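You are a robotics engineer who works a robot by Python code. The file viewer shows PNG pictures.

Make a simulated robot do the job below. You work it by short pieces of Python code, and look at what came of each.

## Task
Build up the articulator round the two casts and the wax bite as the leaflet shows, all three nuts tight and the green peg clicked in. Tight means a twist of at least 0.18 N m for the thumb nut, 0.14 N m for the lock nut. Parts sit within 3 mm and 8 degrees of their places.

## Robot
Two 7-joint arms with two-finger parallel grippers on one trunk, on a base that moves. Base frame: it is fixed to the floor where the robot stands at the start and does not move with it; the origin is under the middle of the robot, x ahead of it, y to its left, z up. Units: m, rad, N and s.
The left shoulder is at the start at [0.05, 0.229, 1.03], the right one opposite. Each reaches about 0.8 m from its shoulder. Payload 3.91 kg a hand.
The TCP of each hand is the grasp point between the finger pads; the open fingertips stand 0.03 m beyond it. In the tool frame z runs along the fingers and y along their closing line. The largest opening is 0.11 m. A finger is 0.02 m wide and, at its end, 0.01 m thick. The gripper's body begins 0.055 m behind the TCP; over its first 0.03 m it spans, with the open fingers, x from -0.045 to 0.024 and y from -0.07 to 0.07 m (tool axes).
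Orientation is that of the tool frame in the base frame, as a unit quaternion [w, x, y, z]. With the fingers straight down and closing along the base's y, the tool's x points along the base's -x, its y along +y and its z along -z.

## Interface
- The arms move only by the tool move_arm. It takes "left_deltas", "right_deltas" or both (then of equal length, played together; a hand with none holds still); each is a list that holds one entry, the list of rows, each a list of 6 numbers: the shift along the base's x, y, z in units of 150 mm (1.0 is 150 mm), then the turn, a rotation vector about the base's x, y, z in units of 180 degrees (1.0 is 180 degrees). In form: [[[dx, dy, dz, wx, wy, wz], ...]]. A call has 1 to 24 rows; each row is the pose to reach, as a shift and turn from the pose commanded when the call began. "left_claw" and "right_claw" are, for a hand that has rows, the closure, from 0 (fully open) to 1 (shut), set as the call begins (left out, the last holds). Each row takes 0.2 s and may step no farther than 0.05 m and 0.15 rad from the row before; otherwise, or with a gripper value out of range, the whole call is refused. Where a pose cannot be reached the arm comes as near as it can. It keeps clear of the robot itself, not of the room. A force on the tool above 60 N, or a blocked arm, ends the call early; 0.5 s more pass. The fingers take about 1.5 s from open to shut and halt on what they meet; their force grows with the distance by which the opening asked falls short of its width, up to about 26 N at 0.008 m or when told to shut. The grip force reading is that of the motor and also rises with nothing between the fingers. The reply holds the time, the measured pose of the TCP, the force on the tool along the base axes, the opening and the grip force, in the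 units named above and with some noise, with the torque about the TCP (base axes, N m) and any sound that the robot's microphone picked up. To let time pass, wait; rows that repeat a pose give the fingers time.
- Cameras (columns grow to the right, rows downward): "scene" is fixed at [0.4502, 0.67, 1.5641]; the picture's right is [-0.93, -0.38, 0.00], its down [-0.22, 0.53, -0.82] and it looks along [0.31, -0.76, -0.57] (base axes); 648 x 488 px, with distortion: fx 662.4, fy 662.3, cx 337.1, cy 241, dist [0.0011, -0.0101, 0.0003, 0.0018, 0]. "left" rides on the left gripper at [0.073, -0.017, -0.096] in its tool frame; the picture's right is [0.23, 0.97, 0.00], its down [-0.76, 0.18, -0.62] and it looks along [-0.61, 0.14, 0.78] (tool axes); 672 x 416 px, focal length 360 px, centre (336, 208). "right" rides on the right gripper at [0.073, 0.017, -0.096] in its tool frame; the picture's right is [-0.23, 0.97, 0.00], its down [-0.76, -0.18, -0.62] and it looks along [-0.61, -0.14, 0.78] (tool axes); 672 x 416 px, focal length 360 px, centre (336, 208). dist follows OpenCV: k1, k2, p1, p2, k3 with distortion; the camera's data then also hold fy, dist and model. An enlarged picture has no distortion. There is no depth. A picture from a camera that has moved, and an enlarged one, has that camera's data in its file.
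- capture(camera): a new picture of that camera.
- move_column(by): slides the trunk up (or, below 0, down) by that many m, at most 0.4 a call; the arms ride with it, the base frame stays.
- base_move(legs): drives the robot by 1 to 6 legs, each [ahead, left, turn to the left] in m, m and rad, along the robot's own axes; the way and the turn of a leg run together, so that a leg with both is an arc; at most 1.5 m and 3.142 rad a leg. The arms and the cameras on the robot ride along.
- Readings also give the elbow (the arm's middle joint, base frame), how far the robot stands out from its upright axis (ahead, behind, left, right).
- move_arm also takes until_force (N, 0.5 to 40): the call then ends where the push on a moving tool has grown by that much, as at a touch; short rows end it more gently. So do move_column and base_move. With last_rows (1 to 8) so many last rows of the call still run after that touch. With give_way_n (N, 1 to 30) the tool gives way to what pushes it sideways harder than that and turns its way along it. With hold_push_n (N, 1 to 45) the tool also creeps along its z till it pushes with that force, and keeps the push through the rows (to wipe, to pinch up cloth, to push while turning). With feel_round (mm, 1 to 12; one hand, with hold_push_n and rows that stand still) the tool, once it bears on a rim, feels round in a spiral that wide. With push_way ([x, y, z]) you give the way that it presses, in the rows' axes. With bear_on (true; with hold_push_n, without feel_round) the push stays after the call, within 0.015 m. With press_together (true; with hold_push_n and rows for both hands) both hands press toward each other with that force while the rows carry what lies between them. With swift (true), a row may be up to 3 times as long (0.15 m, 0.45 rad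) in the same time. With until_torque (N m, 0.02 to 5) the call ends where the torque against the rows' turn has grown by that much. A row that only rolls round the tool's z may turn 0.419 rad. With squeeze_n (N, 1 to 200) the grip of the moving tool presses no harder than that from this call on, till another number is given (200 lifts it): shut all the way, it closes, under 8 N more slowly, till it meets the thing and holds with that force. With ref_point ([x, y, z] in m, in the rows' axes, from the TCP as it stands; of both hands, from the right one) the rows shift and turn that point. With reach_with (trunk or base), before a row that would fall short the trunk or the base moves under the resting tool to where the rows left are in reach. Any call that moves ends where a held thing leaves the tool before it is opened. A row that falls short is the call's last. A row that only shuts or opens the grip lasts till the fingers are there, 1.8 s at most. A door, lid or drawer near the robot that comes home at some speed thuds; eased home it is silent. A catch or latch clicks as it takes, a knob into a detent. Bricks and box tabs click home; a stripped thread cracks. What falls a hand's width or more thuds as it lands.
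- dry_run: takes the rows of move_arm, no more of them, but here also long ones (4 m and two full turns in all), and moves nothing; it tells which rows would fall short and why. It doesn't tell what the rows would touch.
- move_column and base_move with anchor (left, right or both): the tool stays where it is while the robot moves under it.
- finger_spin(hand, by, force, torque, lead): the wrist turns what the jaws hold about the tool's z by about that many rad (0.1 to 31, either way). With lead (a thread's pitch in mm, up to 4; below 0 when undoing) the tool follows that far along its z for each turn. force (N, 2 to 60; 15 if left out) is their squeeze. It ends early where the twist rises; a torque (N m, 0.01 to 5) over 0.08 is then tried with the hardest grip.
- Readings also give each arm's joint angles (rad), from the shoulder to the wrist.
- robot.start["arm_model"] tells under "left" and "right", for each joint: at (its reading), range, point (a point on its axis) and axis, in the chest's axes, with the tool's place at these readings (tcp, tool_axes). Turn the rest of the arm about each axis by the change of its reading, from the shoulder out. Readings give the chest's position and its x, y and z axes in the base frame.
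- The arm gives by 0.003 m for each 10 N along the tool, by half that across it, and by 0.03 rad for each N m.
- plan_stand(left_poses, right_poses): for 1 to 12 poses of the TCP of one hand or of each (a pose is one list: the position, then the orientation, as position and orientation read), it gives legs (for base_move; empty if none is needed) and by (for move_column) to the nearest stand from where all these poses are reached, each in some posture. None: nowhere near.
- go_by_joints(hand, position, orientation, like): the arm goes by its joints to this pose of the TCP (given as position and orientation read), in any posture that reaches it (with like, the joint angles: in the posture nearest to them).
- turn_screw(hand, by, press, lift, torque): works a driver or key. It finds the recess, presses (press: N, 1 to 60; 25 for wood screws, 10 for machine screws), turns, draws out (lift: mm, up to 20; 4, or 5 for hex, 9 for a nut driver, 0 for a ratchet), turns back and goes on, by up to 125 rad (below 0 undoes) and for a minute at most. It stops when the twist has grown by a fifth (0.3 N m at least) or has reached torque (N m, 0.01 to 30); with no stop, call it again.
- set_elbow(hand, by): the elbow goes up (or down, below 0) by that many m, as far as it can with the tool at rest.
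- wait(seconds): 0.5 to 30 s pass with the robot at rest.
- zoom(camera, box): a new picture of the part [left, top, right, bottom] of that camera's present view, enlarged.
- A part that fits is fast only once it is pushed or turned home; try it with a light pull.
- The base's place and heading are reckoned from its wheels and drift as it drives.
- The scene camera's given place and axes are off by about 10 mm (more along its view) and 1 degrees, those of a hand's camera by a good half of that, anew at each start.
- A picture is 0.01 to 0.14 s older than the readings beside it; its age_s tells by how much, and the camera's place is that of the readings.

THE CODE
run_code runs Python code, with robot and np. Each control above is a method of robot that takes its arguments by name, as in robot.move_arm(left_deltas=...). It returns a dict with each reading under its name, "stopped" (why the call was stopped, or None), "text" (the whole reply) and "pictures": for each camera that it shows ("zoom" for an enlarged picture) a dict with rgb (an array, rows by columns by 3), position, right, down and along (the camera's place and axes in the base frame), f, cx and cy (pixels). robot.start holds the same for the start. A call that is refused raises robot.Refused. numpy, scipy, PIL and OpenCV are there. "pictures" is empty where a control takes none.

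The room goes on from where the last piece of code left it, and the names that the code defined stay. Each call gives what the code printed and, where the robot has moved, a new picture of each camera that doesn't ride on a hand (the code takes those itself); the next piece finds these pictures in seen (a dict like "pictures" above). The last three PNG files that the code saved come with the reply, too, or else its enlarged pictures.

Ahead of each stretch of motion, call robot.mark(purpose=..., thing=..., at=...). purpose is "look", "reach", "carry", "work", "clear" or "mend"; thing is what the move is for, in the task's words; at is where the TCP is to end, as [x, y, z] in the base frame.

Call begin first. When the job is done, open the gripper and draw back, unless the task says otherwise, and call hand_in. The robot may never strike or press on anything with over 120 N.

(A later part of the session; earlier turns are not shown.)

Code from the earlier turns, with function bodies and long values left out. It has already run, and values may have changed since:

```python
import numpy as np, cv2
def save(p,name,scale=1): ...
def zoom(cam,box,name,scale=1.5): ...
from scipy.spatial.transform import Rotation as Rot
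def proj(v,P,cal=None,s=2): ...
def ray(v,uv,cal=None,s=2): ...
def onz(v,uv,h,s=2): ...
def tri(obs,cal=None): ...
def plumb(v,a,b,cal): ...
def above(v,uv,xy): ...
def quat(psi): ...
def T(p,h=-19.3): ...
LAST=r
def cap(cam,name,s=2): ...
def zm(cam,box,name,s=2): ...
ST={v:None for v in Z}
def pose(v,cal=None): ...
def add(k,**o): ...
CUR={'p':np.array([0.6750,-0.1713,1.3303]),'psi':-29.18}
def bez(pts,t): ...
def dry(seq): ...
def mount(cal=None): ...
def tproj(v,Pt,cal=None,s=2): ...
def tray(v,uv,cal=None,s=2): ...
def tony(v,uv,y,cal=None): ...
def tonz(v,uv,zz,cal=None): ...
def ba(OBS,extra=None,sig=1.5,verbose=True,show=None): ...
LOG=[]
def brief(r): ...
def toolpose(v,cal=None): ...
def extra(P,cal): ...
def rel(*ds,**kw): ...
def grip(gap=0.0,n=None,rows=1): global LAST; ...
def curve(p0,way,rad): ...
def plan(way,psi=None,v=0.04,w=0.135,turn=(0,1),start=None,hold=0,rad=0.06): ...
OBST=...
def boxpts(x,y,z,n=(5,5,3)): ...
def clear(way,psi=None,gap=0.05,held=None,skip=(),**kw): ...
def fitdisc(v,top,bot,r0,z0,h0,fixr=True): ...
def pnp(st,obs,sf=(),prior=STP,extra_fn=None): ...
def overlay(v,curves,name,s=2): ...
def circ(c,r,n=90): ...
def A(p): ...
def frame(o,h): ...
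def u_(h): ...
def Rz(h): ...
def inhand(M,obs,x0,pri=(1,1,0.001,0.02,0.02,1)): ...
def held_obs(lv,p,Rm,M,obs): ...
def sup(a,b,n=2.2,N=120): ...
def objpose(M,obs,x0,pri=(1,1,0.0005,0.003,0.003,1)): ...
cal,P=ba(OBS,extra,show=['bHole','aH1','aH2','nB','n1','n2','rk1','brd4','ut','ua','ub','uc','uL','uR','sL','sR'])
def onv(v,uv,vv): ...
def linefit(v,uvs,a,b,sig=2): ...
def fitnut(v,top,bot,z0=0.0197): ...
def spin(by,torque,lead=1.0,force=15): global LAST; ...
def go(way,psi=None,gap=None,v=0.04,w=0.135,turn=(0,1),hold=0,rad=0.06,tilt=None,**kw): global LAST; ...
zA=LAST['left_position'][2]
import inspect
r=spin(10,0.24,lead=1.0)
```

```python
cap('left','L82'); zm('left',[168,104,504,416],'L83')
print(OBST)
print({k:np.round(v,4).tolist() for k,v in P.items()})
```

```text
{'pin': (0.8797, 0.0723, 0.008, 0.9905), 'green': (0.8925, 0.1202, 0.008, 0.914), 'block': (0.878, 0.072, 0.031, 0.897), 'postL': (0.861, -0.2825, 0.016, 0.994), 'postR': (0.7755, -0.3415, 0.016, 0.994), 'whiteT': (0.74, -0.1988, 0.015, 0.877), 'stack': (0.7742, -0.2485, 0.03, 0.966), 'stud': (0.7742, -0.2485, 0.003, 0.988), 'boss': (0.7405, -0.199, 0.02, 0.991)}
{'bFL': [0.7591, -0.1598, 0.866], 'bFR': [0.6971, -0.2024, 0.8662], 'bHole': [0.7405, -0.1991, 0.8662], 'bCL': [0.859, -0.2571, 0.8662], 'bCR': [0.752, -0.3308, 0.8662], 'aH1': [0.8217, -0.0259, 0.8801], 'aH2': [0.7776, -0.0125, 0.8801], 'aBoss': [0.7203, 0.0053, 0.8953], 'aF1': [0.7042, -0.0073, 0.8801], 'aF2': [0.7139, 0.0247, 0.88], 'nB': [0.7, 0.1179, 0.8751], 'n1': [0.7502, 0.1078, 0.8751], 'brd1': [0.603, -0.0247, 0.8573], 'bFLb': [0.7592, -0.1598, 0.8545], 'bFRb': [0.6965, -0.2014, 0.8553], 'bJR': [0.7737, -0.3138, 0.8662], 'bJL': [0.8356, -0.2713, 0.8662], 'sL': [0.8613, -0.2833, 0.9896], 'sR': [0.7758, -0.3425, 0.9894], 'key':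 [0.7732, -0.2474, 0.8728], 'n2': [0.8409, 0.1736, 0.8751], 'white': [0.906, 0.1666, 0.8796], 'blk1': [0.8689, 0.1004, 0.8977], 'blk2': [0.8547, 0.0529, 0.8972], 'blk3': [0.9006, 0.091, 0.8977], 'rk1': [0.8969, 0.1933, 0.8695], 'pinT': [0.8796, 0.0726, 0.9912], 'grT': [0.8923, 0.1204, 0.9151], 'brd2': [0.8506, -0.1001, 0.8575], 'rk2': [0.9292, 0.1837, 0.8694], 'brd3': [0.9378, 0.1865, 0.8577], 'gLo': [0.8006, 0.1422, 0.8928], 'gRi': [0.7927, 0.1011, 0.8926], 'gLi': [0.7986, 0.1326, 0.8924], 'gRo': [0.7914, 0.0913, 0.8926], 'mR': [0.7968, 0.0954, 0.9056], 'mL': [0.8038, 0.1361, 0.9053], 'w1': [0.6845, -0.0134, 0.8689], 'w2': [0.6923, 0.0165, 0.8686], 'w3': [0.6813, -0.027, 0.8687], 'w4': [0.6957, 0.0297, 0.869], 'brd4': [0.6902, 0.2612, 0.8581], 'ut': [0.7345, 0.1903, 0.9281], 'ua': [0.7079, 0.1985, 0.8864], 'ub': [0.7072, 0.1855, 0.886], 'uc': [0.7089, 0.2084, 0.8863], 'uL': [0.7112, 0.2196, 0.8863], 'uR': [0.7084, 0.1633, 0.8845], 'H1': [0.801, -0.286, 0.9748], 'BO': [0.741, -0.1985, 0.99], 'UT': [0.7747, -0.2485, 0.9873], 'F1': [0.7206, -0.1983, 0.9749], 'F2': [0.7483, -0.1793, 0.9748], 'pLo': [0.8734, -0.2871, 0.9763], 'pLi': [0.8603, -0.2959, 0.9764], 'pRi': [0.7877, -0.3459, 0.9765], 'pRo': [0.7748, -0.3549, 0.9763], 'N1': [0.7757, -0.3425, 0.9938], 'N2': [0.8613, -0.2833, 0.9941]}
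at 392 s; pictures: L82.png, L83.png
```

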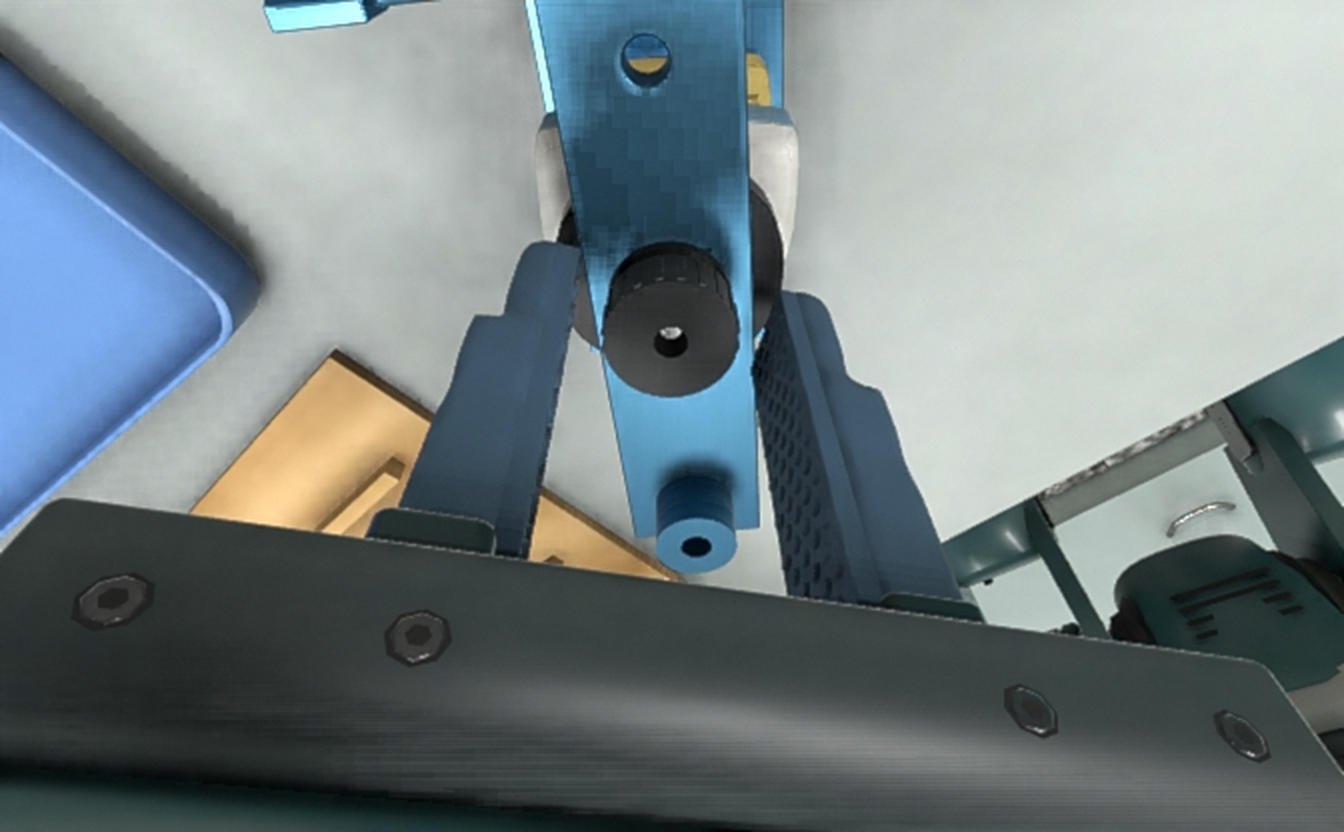

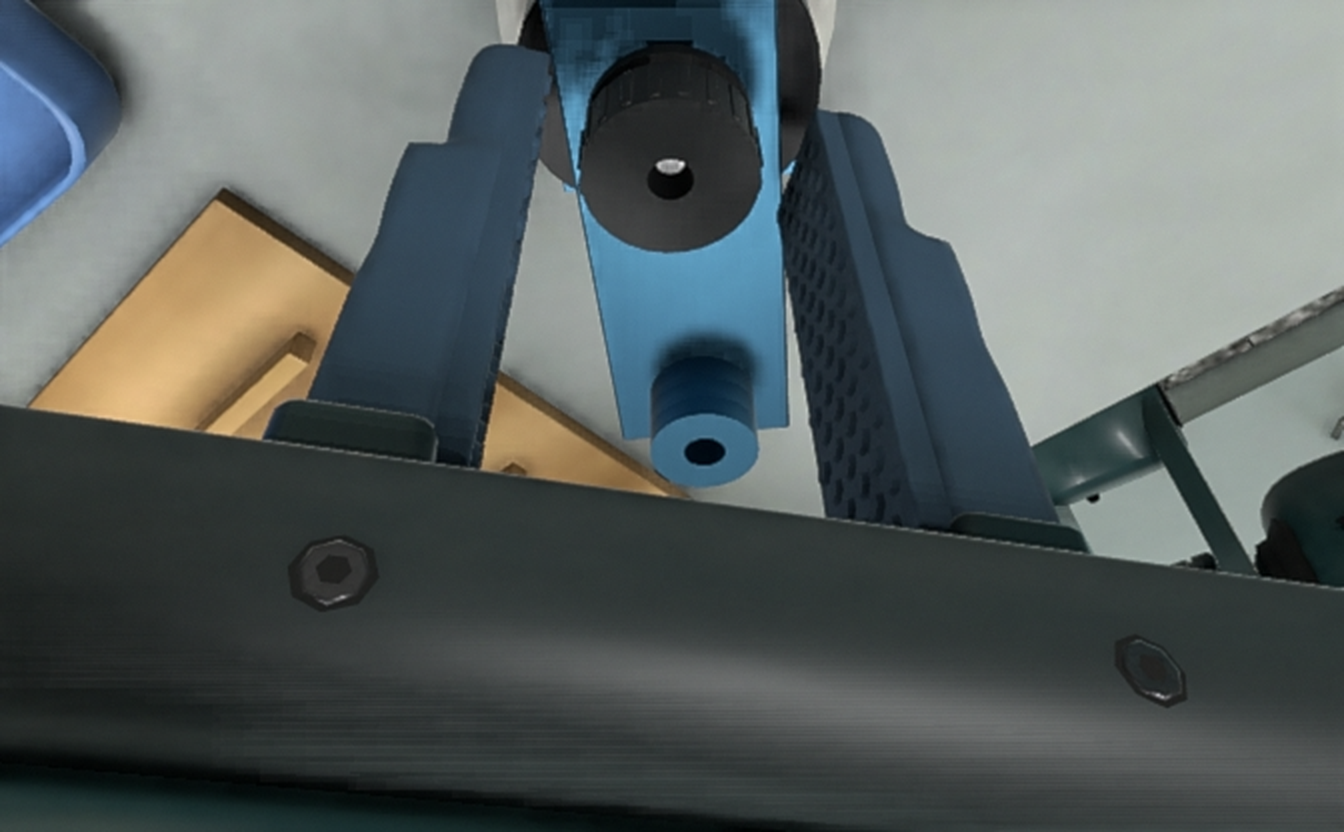

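```python
OBST['thumb']=(0.7747,-0.2485,0.016,0.992)
p0=CUR['p'].copy()
way=[p0+[0,0,0.045],np.array([0.8790,0.0718,1.062]),np.array([0.8790,0.0718,1.050])]
way=[p0+[0,0,0.050],np.array([0.8790,0.0718,1.052])]
print(clear(way,105,gap=0.04,skip=('thumb','stud')))
print(dry([(way[0],106),(way[1],105)]))
robot.mark(purpose='reach', thing='incisal pin', at=[0.879,0.072,1.006])
r=go(way,105,gap=0.04,turn=(0.2,1),rad=0.03)
cap('left','L84'); ST['L84']='l41'
zm('left',[236,0,436,200],'L85'); ST['L85']='l41'
zm('scene',[270,15,470,215],'S31')
```

```text
11 rows; near: {('fing', 'stack'): 0.0139, ('fing', 'boss'): 0.0253}
0.0139
every row is in reach
None
11 rows; cmd [0.879  0.0718 1.052 ] 105
t 395.1 pos [0.8778 0.0736 1.0541] psi -254.89 q [0.005, 0.794, -0.608, 0.003] F [0.8, -1.0, -0.1] M [-0.04, 0.01, -0.02] gap 0.0397 gf 0.0 j [1.471, 1.328, -1.255, 1.524, -1.595, 1.784, -0.609] elbow [0.6435, 0.2487, 1.1802] chest z 1.1818 stopped None
  >> left joints allow a turn about the tool's z of: [2.269, -3.491]
at 395 s; pictures: scene, L84.png, L85.png, S31.png
```

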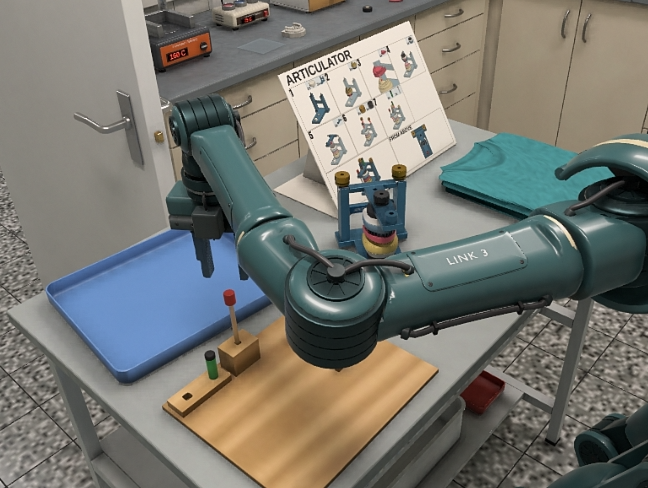

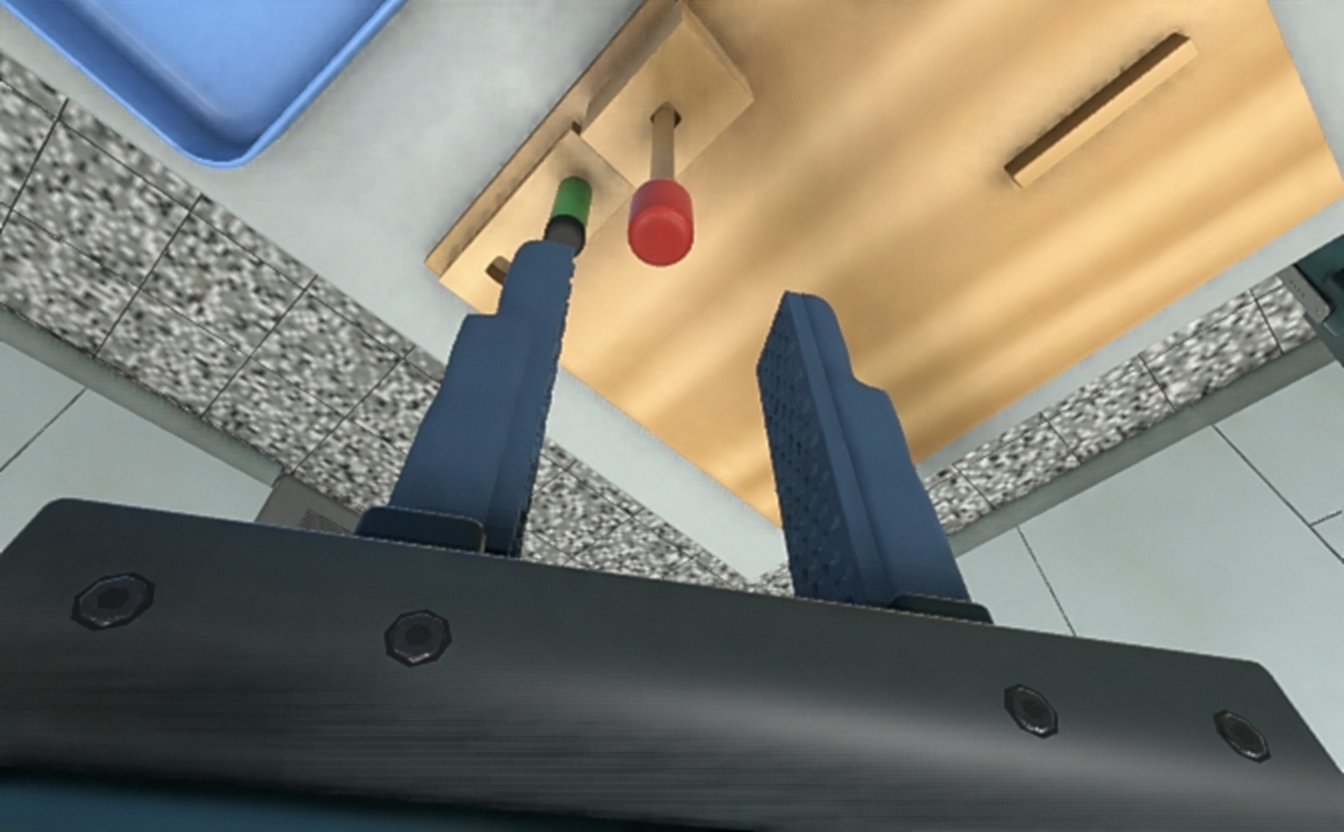

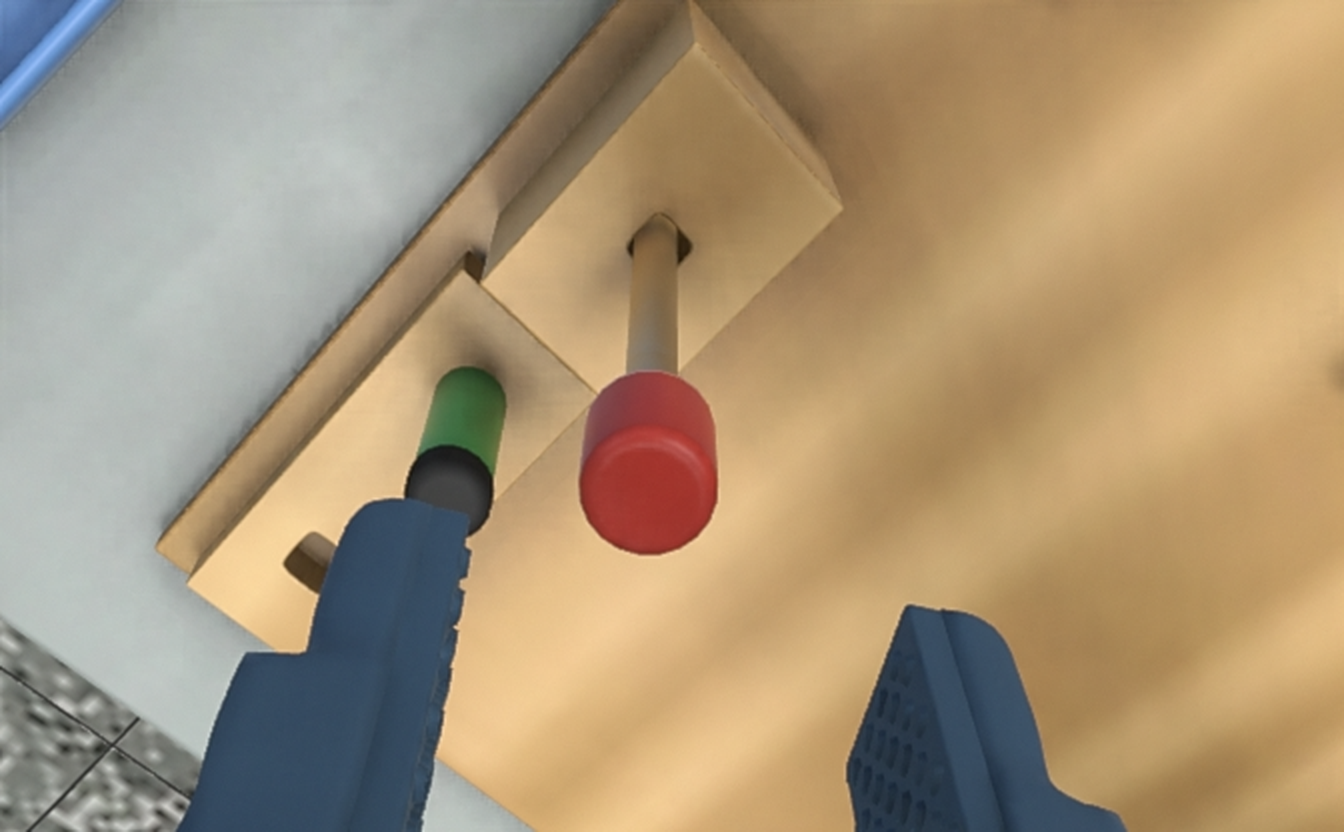

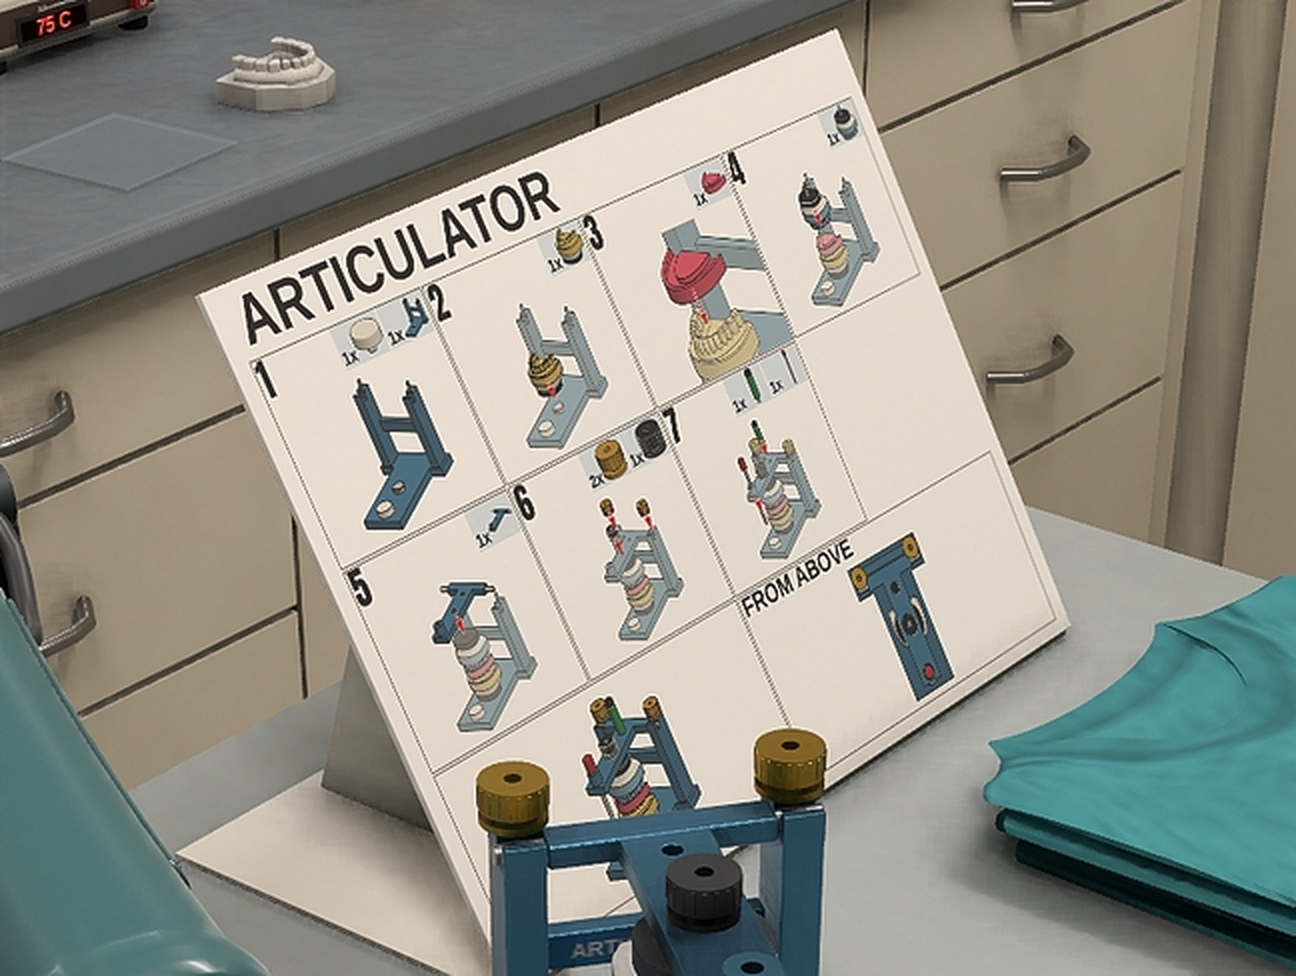

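```python
P['blk4']=P['blk2']+P['blk3']-P['blk1']; P['blk4'][2]=0.8975
for k in ('blk2','blk3','blk4','rk2','brd3','pinT','grT'):
    print(k, np.round(proj('L85',P[k]),1))
res=pnp('l41',[('L85','blk2',(843,208)),('L85','blk3',(481,284)),('L85','blk4',(695,43)),('L85','rk2',(187,583)),('L85','brd3',(156,546)),('L85','pinT',(649,487))])
print(res)
print(toolpose('L85'))
print('knob',onz('L85',(649,487),0.9905),'hole',onz('L85',(659.5,246),0.8977), onz('L85',(626,247),0.8977), onz('L85',(693,246),0.8977))
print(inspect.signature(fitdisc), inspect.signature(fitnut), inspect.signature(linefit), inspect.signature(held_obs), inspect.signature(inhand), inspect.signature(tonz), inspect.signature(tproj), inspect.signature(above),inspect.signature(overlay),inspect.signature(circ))
zm('scene',[322,160,430,268],'S32')
zm('scene',[180,275,288,383],'S33')
```

```text
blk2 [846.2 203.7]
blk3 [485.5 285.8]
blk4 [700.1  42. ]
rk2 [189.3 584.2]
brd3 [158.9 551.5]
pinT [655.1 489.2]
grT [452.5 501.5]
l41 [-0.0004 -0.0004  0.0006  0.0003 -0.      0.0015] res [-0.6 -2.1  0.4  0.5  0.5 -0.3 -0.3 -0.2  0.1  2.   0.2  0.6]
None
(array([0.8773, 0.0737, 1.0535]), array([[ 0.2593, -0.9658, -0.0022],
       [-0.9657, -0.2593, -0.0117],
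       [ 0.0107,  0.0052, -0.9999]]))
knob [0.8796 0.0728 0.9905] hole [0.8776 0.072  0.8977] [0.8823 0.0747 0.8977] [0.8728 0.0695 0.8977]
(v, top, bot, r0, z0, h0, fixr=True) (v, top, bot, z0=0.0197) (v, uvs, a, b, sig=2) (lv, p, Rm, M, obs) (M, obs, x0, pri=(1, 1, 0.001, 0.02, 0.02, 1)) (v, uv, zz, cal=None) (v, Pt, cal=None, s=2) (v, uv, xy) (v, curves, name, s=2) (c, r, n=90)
at 395 s; pictures: S32.png, S33.png
```

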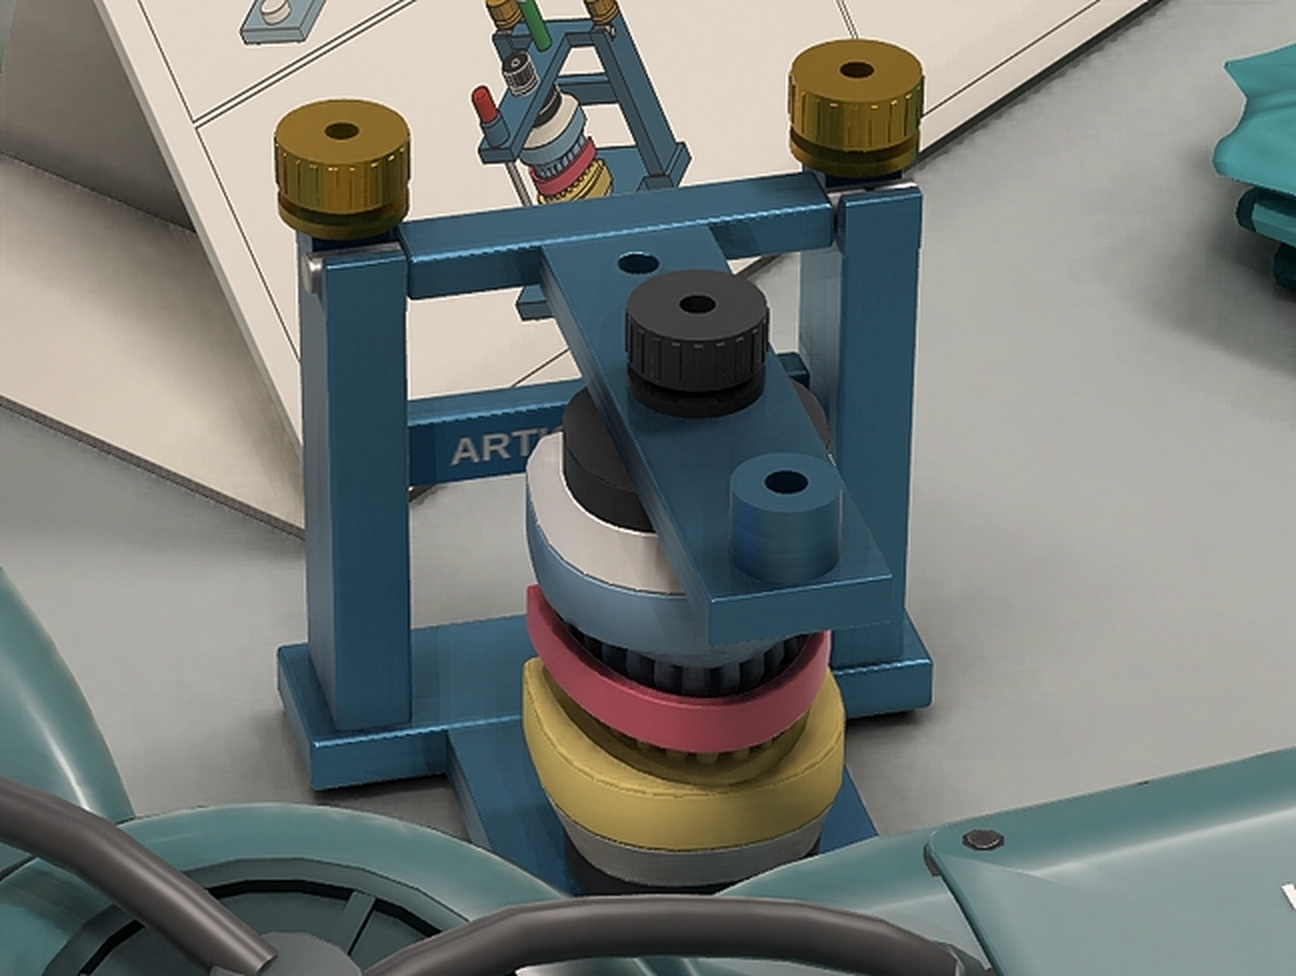

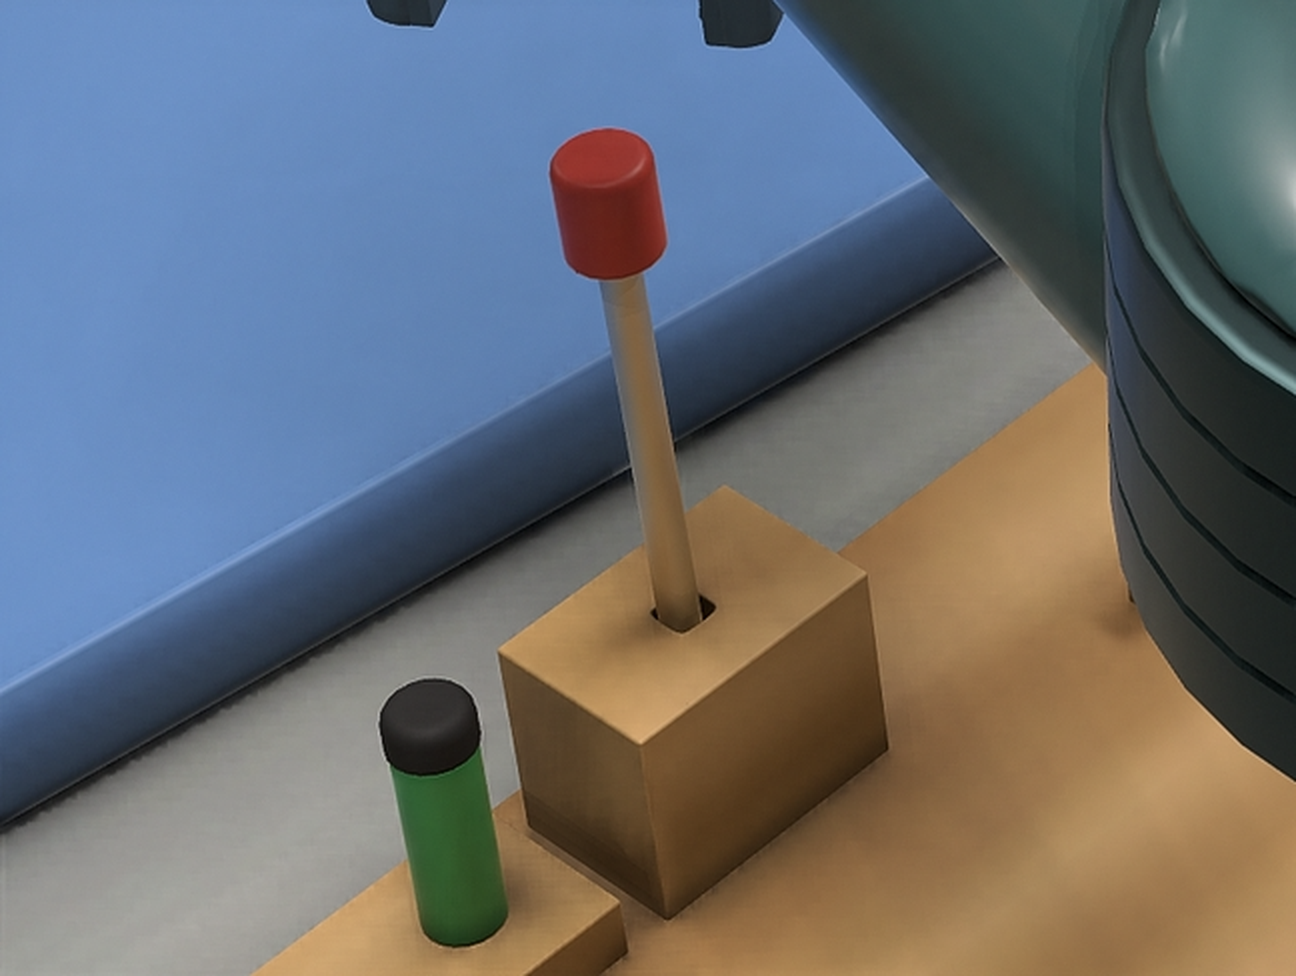

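```python
import dis
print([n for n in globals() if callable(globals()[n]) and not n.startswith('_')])
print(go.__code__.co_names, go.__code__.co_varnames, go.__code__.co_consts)
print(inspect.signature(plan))
out=plan([CUR['p']+[0,0,-0.04]],105,tilt=(0.01,-0.003)) if 'tilt' in inspect.signature(plan).parameters else None
print(out)
```

```text
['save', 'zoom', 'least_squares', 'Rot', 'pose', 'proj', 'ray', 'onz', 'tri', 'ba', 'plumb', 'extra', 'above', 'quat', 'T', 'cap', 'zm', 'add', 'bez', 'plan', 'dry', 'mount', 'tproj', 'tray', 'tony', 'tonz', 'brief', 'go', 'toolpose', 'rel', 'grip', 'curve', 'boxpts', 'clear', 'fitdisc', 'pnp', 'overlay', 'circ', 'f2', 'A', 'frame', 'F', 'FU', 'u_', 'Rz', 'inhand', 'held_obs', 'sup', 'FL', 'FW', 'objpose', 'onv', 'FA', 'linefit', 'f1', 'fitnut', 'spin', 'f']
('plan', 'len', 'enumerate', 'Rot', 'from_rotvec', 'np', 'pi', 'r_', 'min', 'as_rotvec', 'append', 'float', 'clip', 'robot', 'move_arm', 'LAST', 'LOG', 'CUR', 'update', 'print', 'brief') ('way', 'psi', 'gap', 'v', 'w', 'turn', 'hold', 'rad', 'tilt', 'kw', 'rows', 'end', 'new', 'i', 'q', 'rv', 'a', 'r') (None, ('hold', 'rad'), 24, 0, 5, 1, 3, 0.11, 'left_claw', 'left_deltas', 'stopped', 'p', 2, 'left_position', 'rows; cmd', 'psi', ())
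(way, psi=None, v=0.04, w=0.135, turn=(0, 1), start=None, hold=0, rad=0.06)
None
at 395 s; pictures: none, as the robot has not moved
```

```python
class _Stop(Exception): pass
class _Fake:
    def move_arm(self,**kw):
        print({k:(np.round(v,4).tolist() if 'deltas' in k else v) for k,v in kw.items()}); raise _Stop()
def mock(*a,**k):
    global robot
    real=robot; robot=_Fake()
    try: go(*a,**k)
    except _Stop: pass
    finally: robot=real
mock([np.array([0.8786,0.0718,1.006])],105,v=0.02,tilt=(0.010,-0.003))
r=robot.wait(seconds=0.5) if False else None
print(LAST['left_position'],LAST['left_orientation'])
```

```text
{'left_deltas': [[[-0.0005, 0.0, -0.0558, 0.0011, -0.0003, 0.0], [-0.0015, 0.0, -0.1673, 0.0021, -0.0006, 0.0], [-0.0023, 0.0, -0.2648, 0.0032, -0.001, 0.0], [-0.0027, 0.0, -0.3067, 0.0032, -0.001, 0.0]]]}
[0.8778, 0.0736, 1.0541] [0.005, 0.794, -0.608, 0.003]
at 395 s; pictures: none, as the robot has not moved
```

```python
r=go([np.array([0.8788,0.0720,1.006])],105,gap=0.030,v=0.014,tilt=(0.010,-0.003),hold=1)
cap('left','L86'); ST['L86']='l42'
zm('left',[236,0,436,240],'L87'); ST['L87']='l42'
zm('scene',[180,255,288,383],'S34')
```

```text
6 rows; cmd [0.8788 0.072  1.006 ] 105
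t 396.4 pos [0.8786 0.0725 1.0076] psi -255.05 q [-0.001, 0.793, -0.609, 0.0] F [-0.5, -0.6, 0.1] M [0.01, -0.04, -0.02] gap 0.0299 gf 0.0 j [1.379, 1.339, -1.29, 1.546, -1.618, 1.663, -0.6] elbow [0.6384, 0.251, 1.168] chest z 1.1818 stopped None
  >> left joints allow a turn about the tool's z of: [2.269, -3.491]
at 396 s; pictures: scene, L86.png, L87.png, S34.png
```

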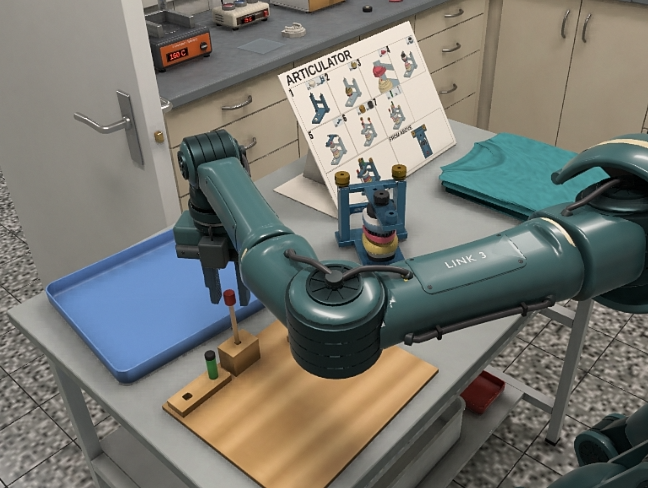

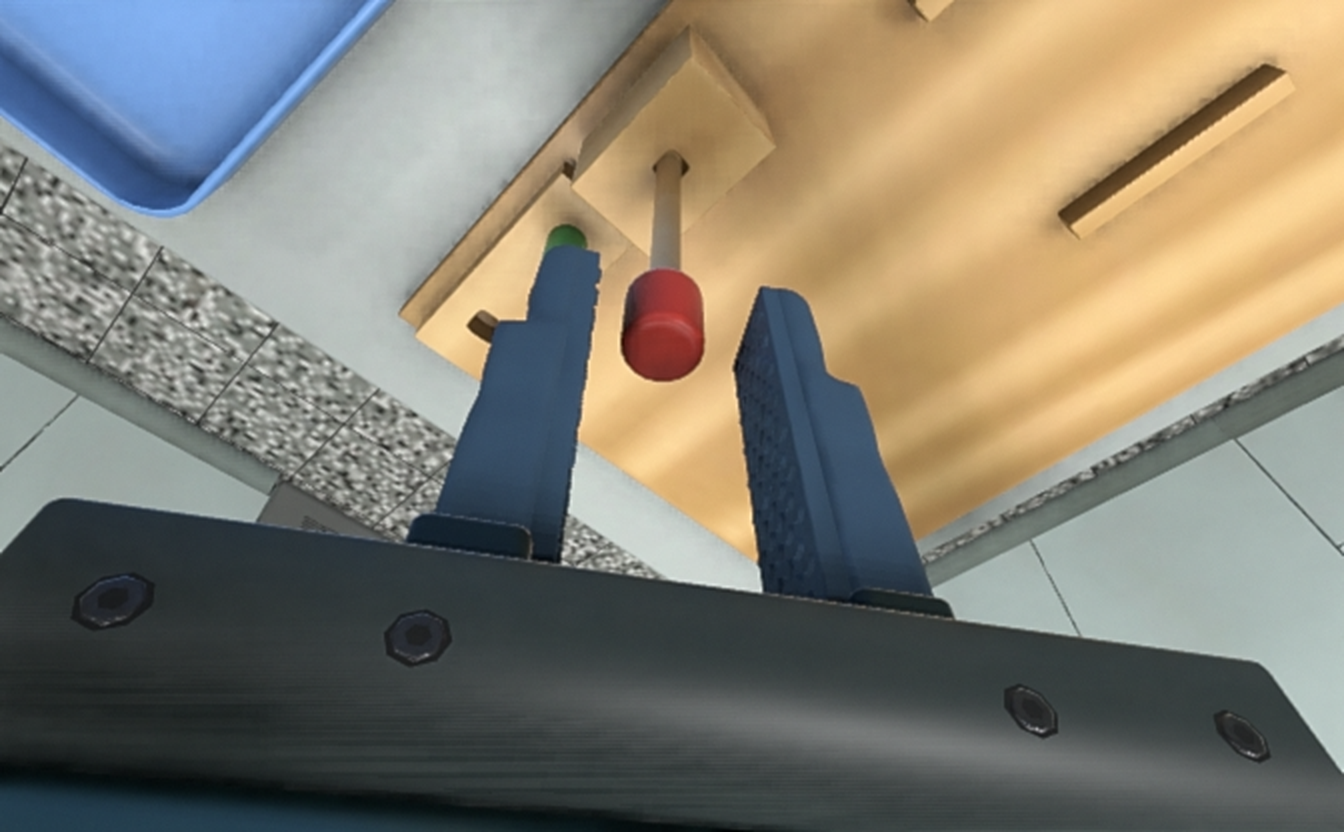

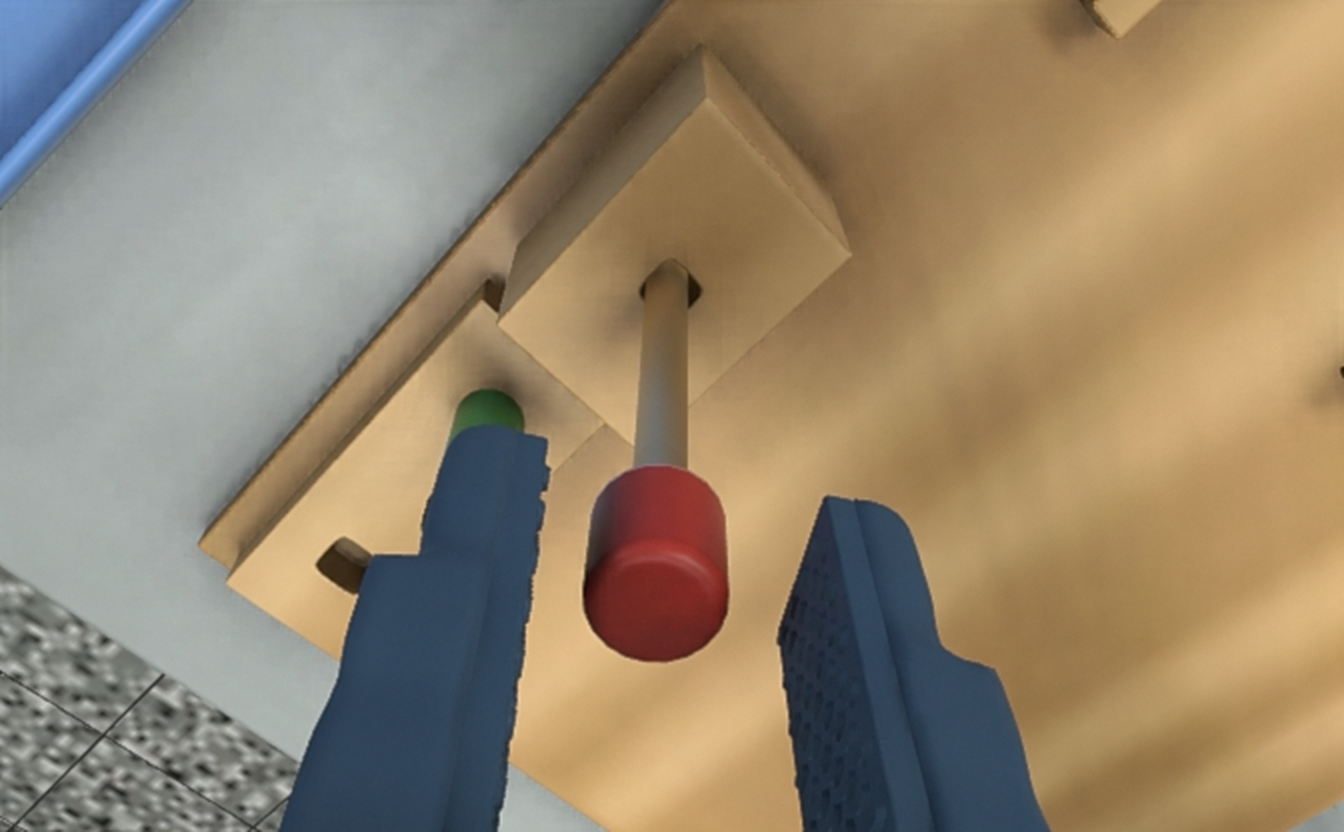

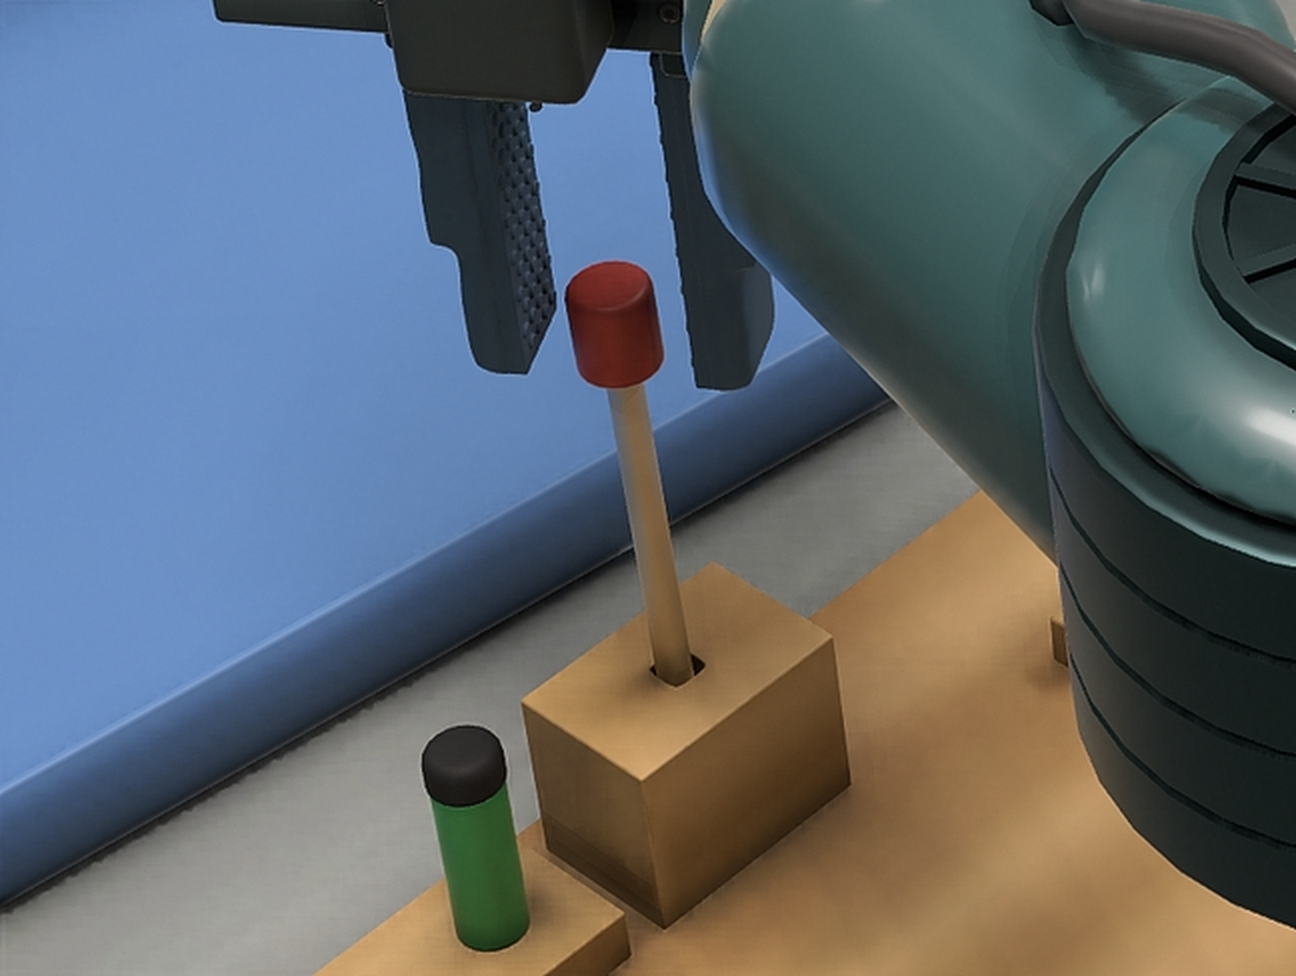

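```python
pnp('l42',[('L87','blk2',(851,254)),('L87','blk3',(498,322)),('L87','blk4',(708,97)),('L87','rk2',(226,583)),('L87','brd3',(198,543)),('L87','pinT',(656.5,603))])
tp,tR=toolpose('L87'); print(tp,tR)
print('knob in tool',tR.T@(P['pinT']-tp),'hole in tool',tR.T@(np.array([0.8776,0.072,0.8977])-tp))
d=tR.T@(P['pinT']-tp)
if abs(d[0])<0.002 and abs(d[1])<0.0025:
    r=grip(0,15)
    cap('left','L88'); ST['L88']='l43'
    zm('left',[236,0,436,240],'L89'); ST['L89']='l43'
    zm('scene',[180,255,288,383],'S35')
```

```text
l42 [-0.0003 -0.0013  0.0005  0.0009 -0.0003  0.0012] res [ 0.3 -1.6 -0.2  2.   0.6 -0.6 -0.9 -0.6 -0.2  2.4  0.5 -0.8]
[0.8778 0.0729 1.0065] [[ 0.2608 -0.9654  0.0027]
 [-0.9654 -0.2608  0.0008]
 [-0.0001 -0.0028 -1.    ]]
knob in tool [ 0.0007 -0.0016  0.0153] hole in tool [0.0008 0.0007 0.1088]
t 397.6 pos [0.878  0.0715 1.0072] psi -255.05 q [-0.001, 0.793, -0.609, 0.0] F [0.0, -0.3, 0.5] M [-0.01, 0.03, -0.03] gap 0.0148 gf 15.3 j [1.379, 1.34, -1.29, 1.55, -1.618, 1.662, -0.599] elbow [0.6377, 0.2522, 1.1713] chest z 1.1818 stopped None
  >> left joints allow a turn about the tool's z of: [2.269, -3.491]
at 398 s; pictures: scene, L88.png, L89.png, S35.png
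```

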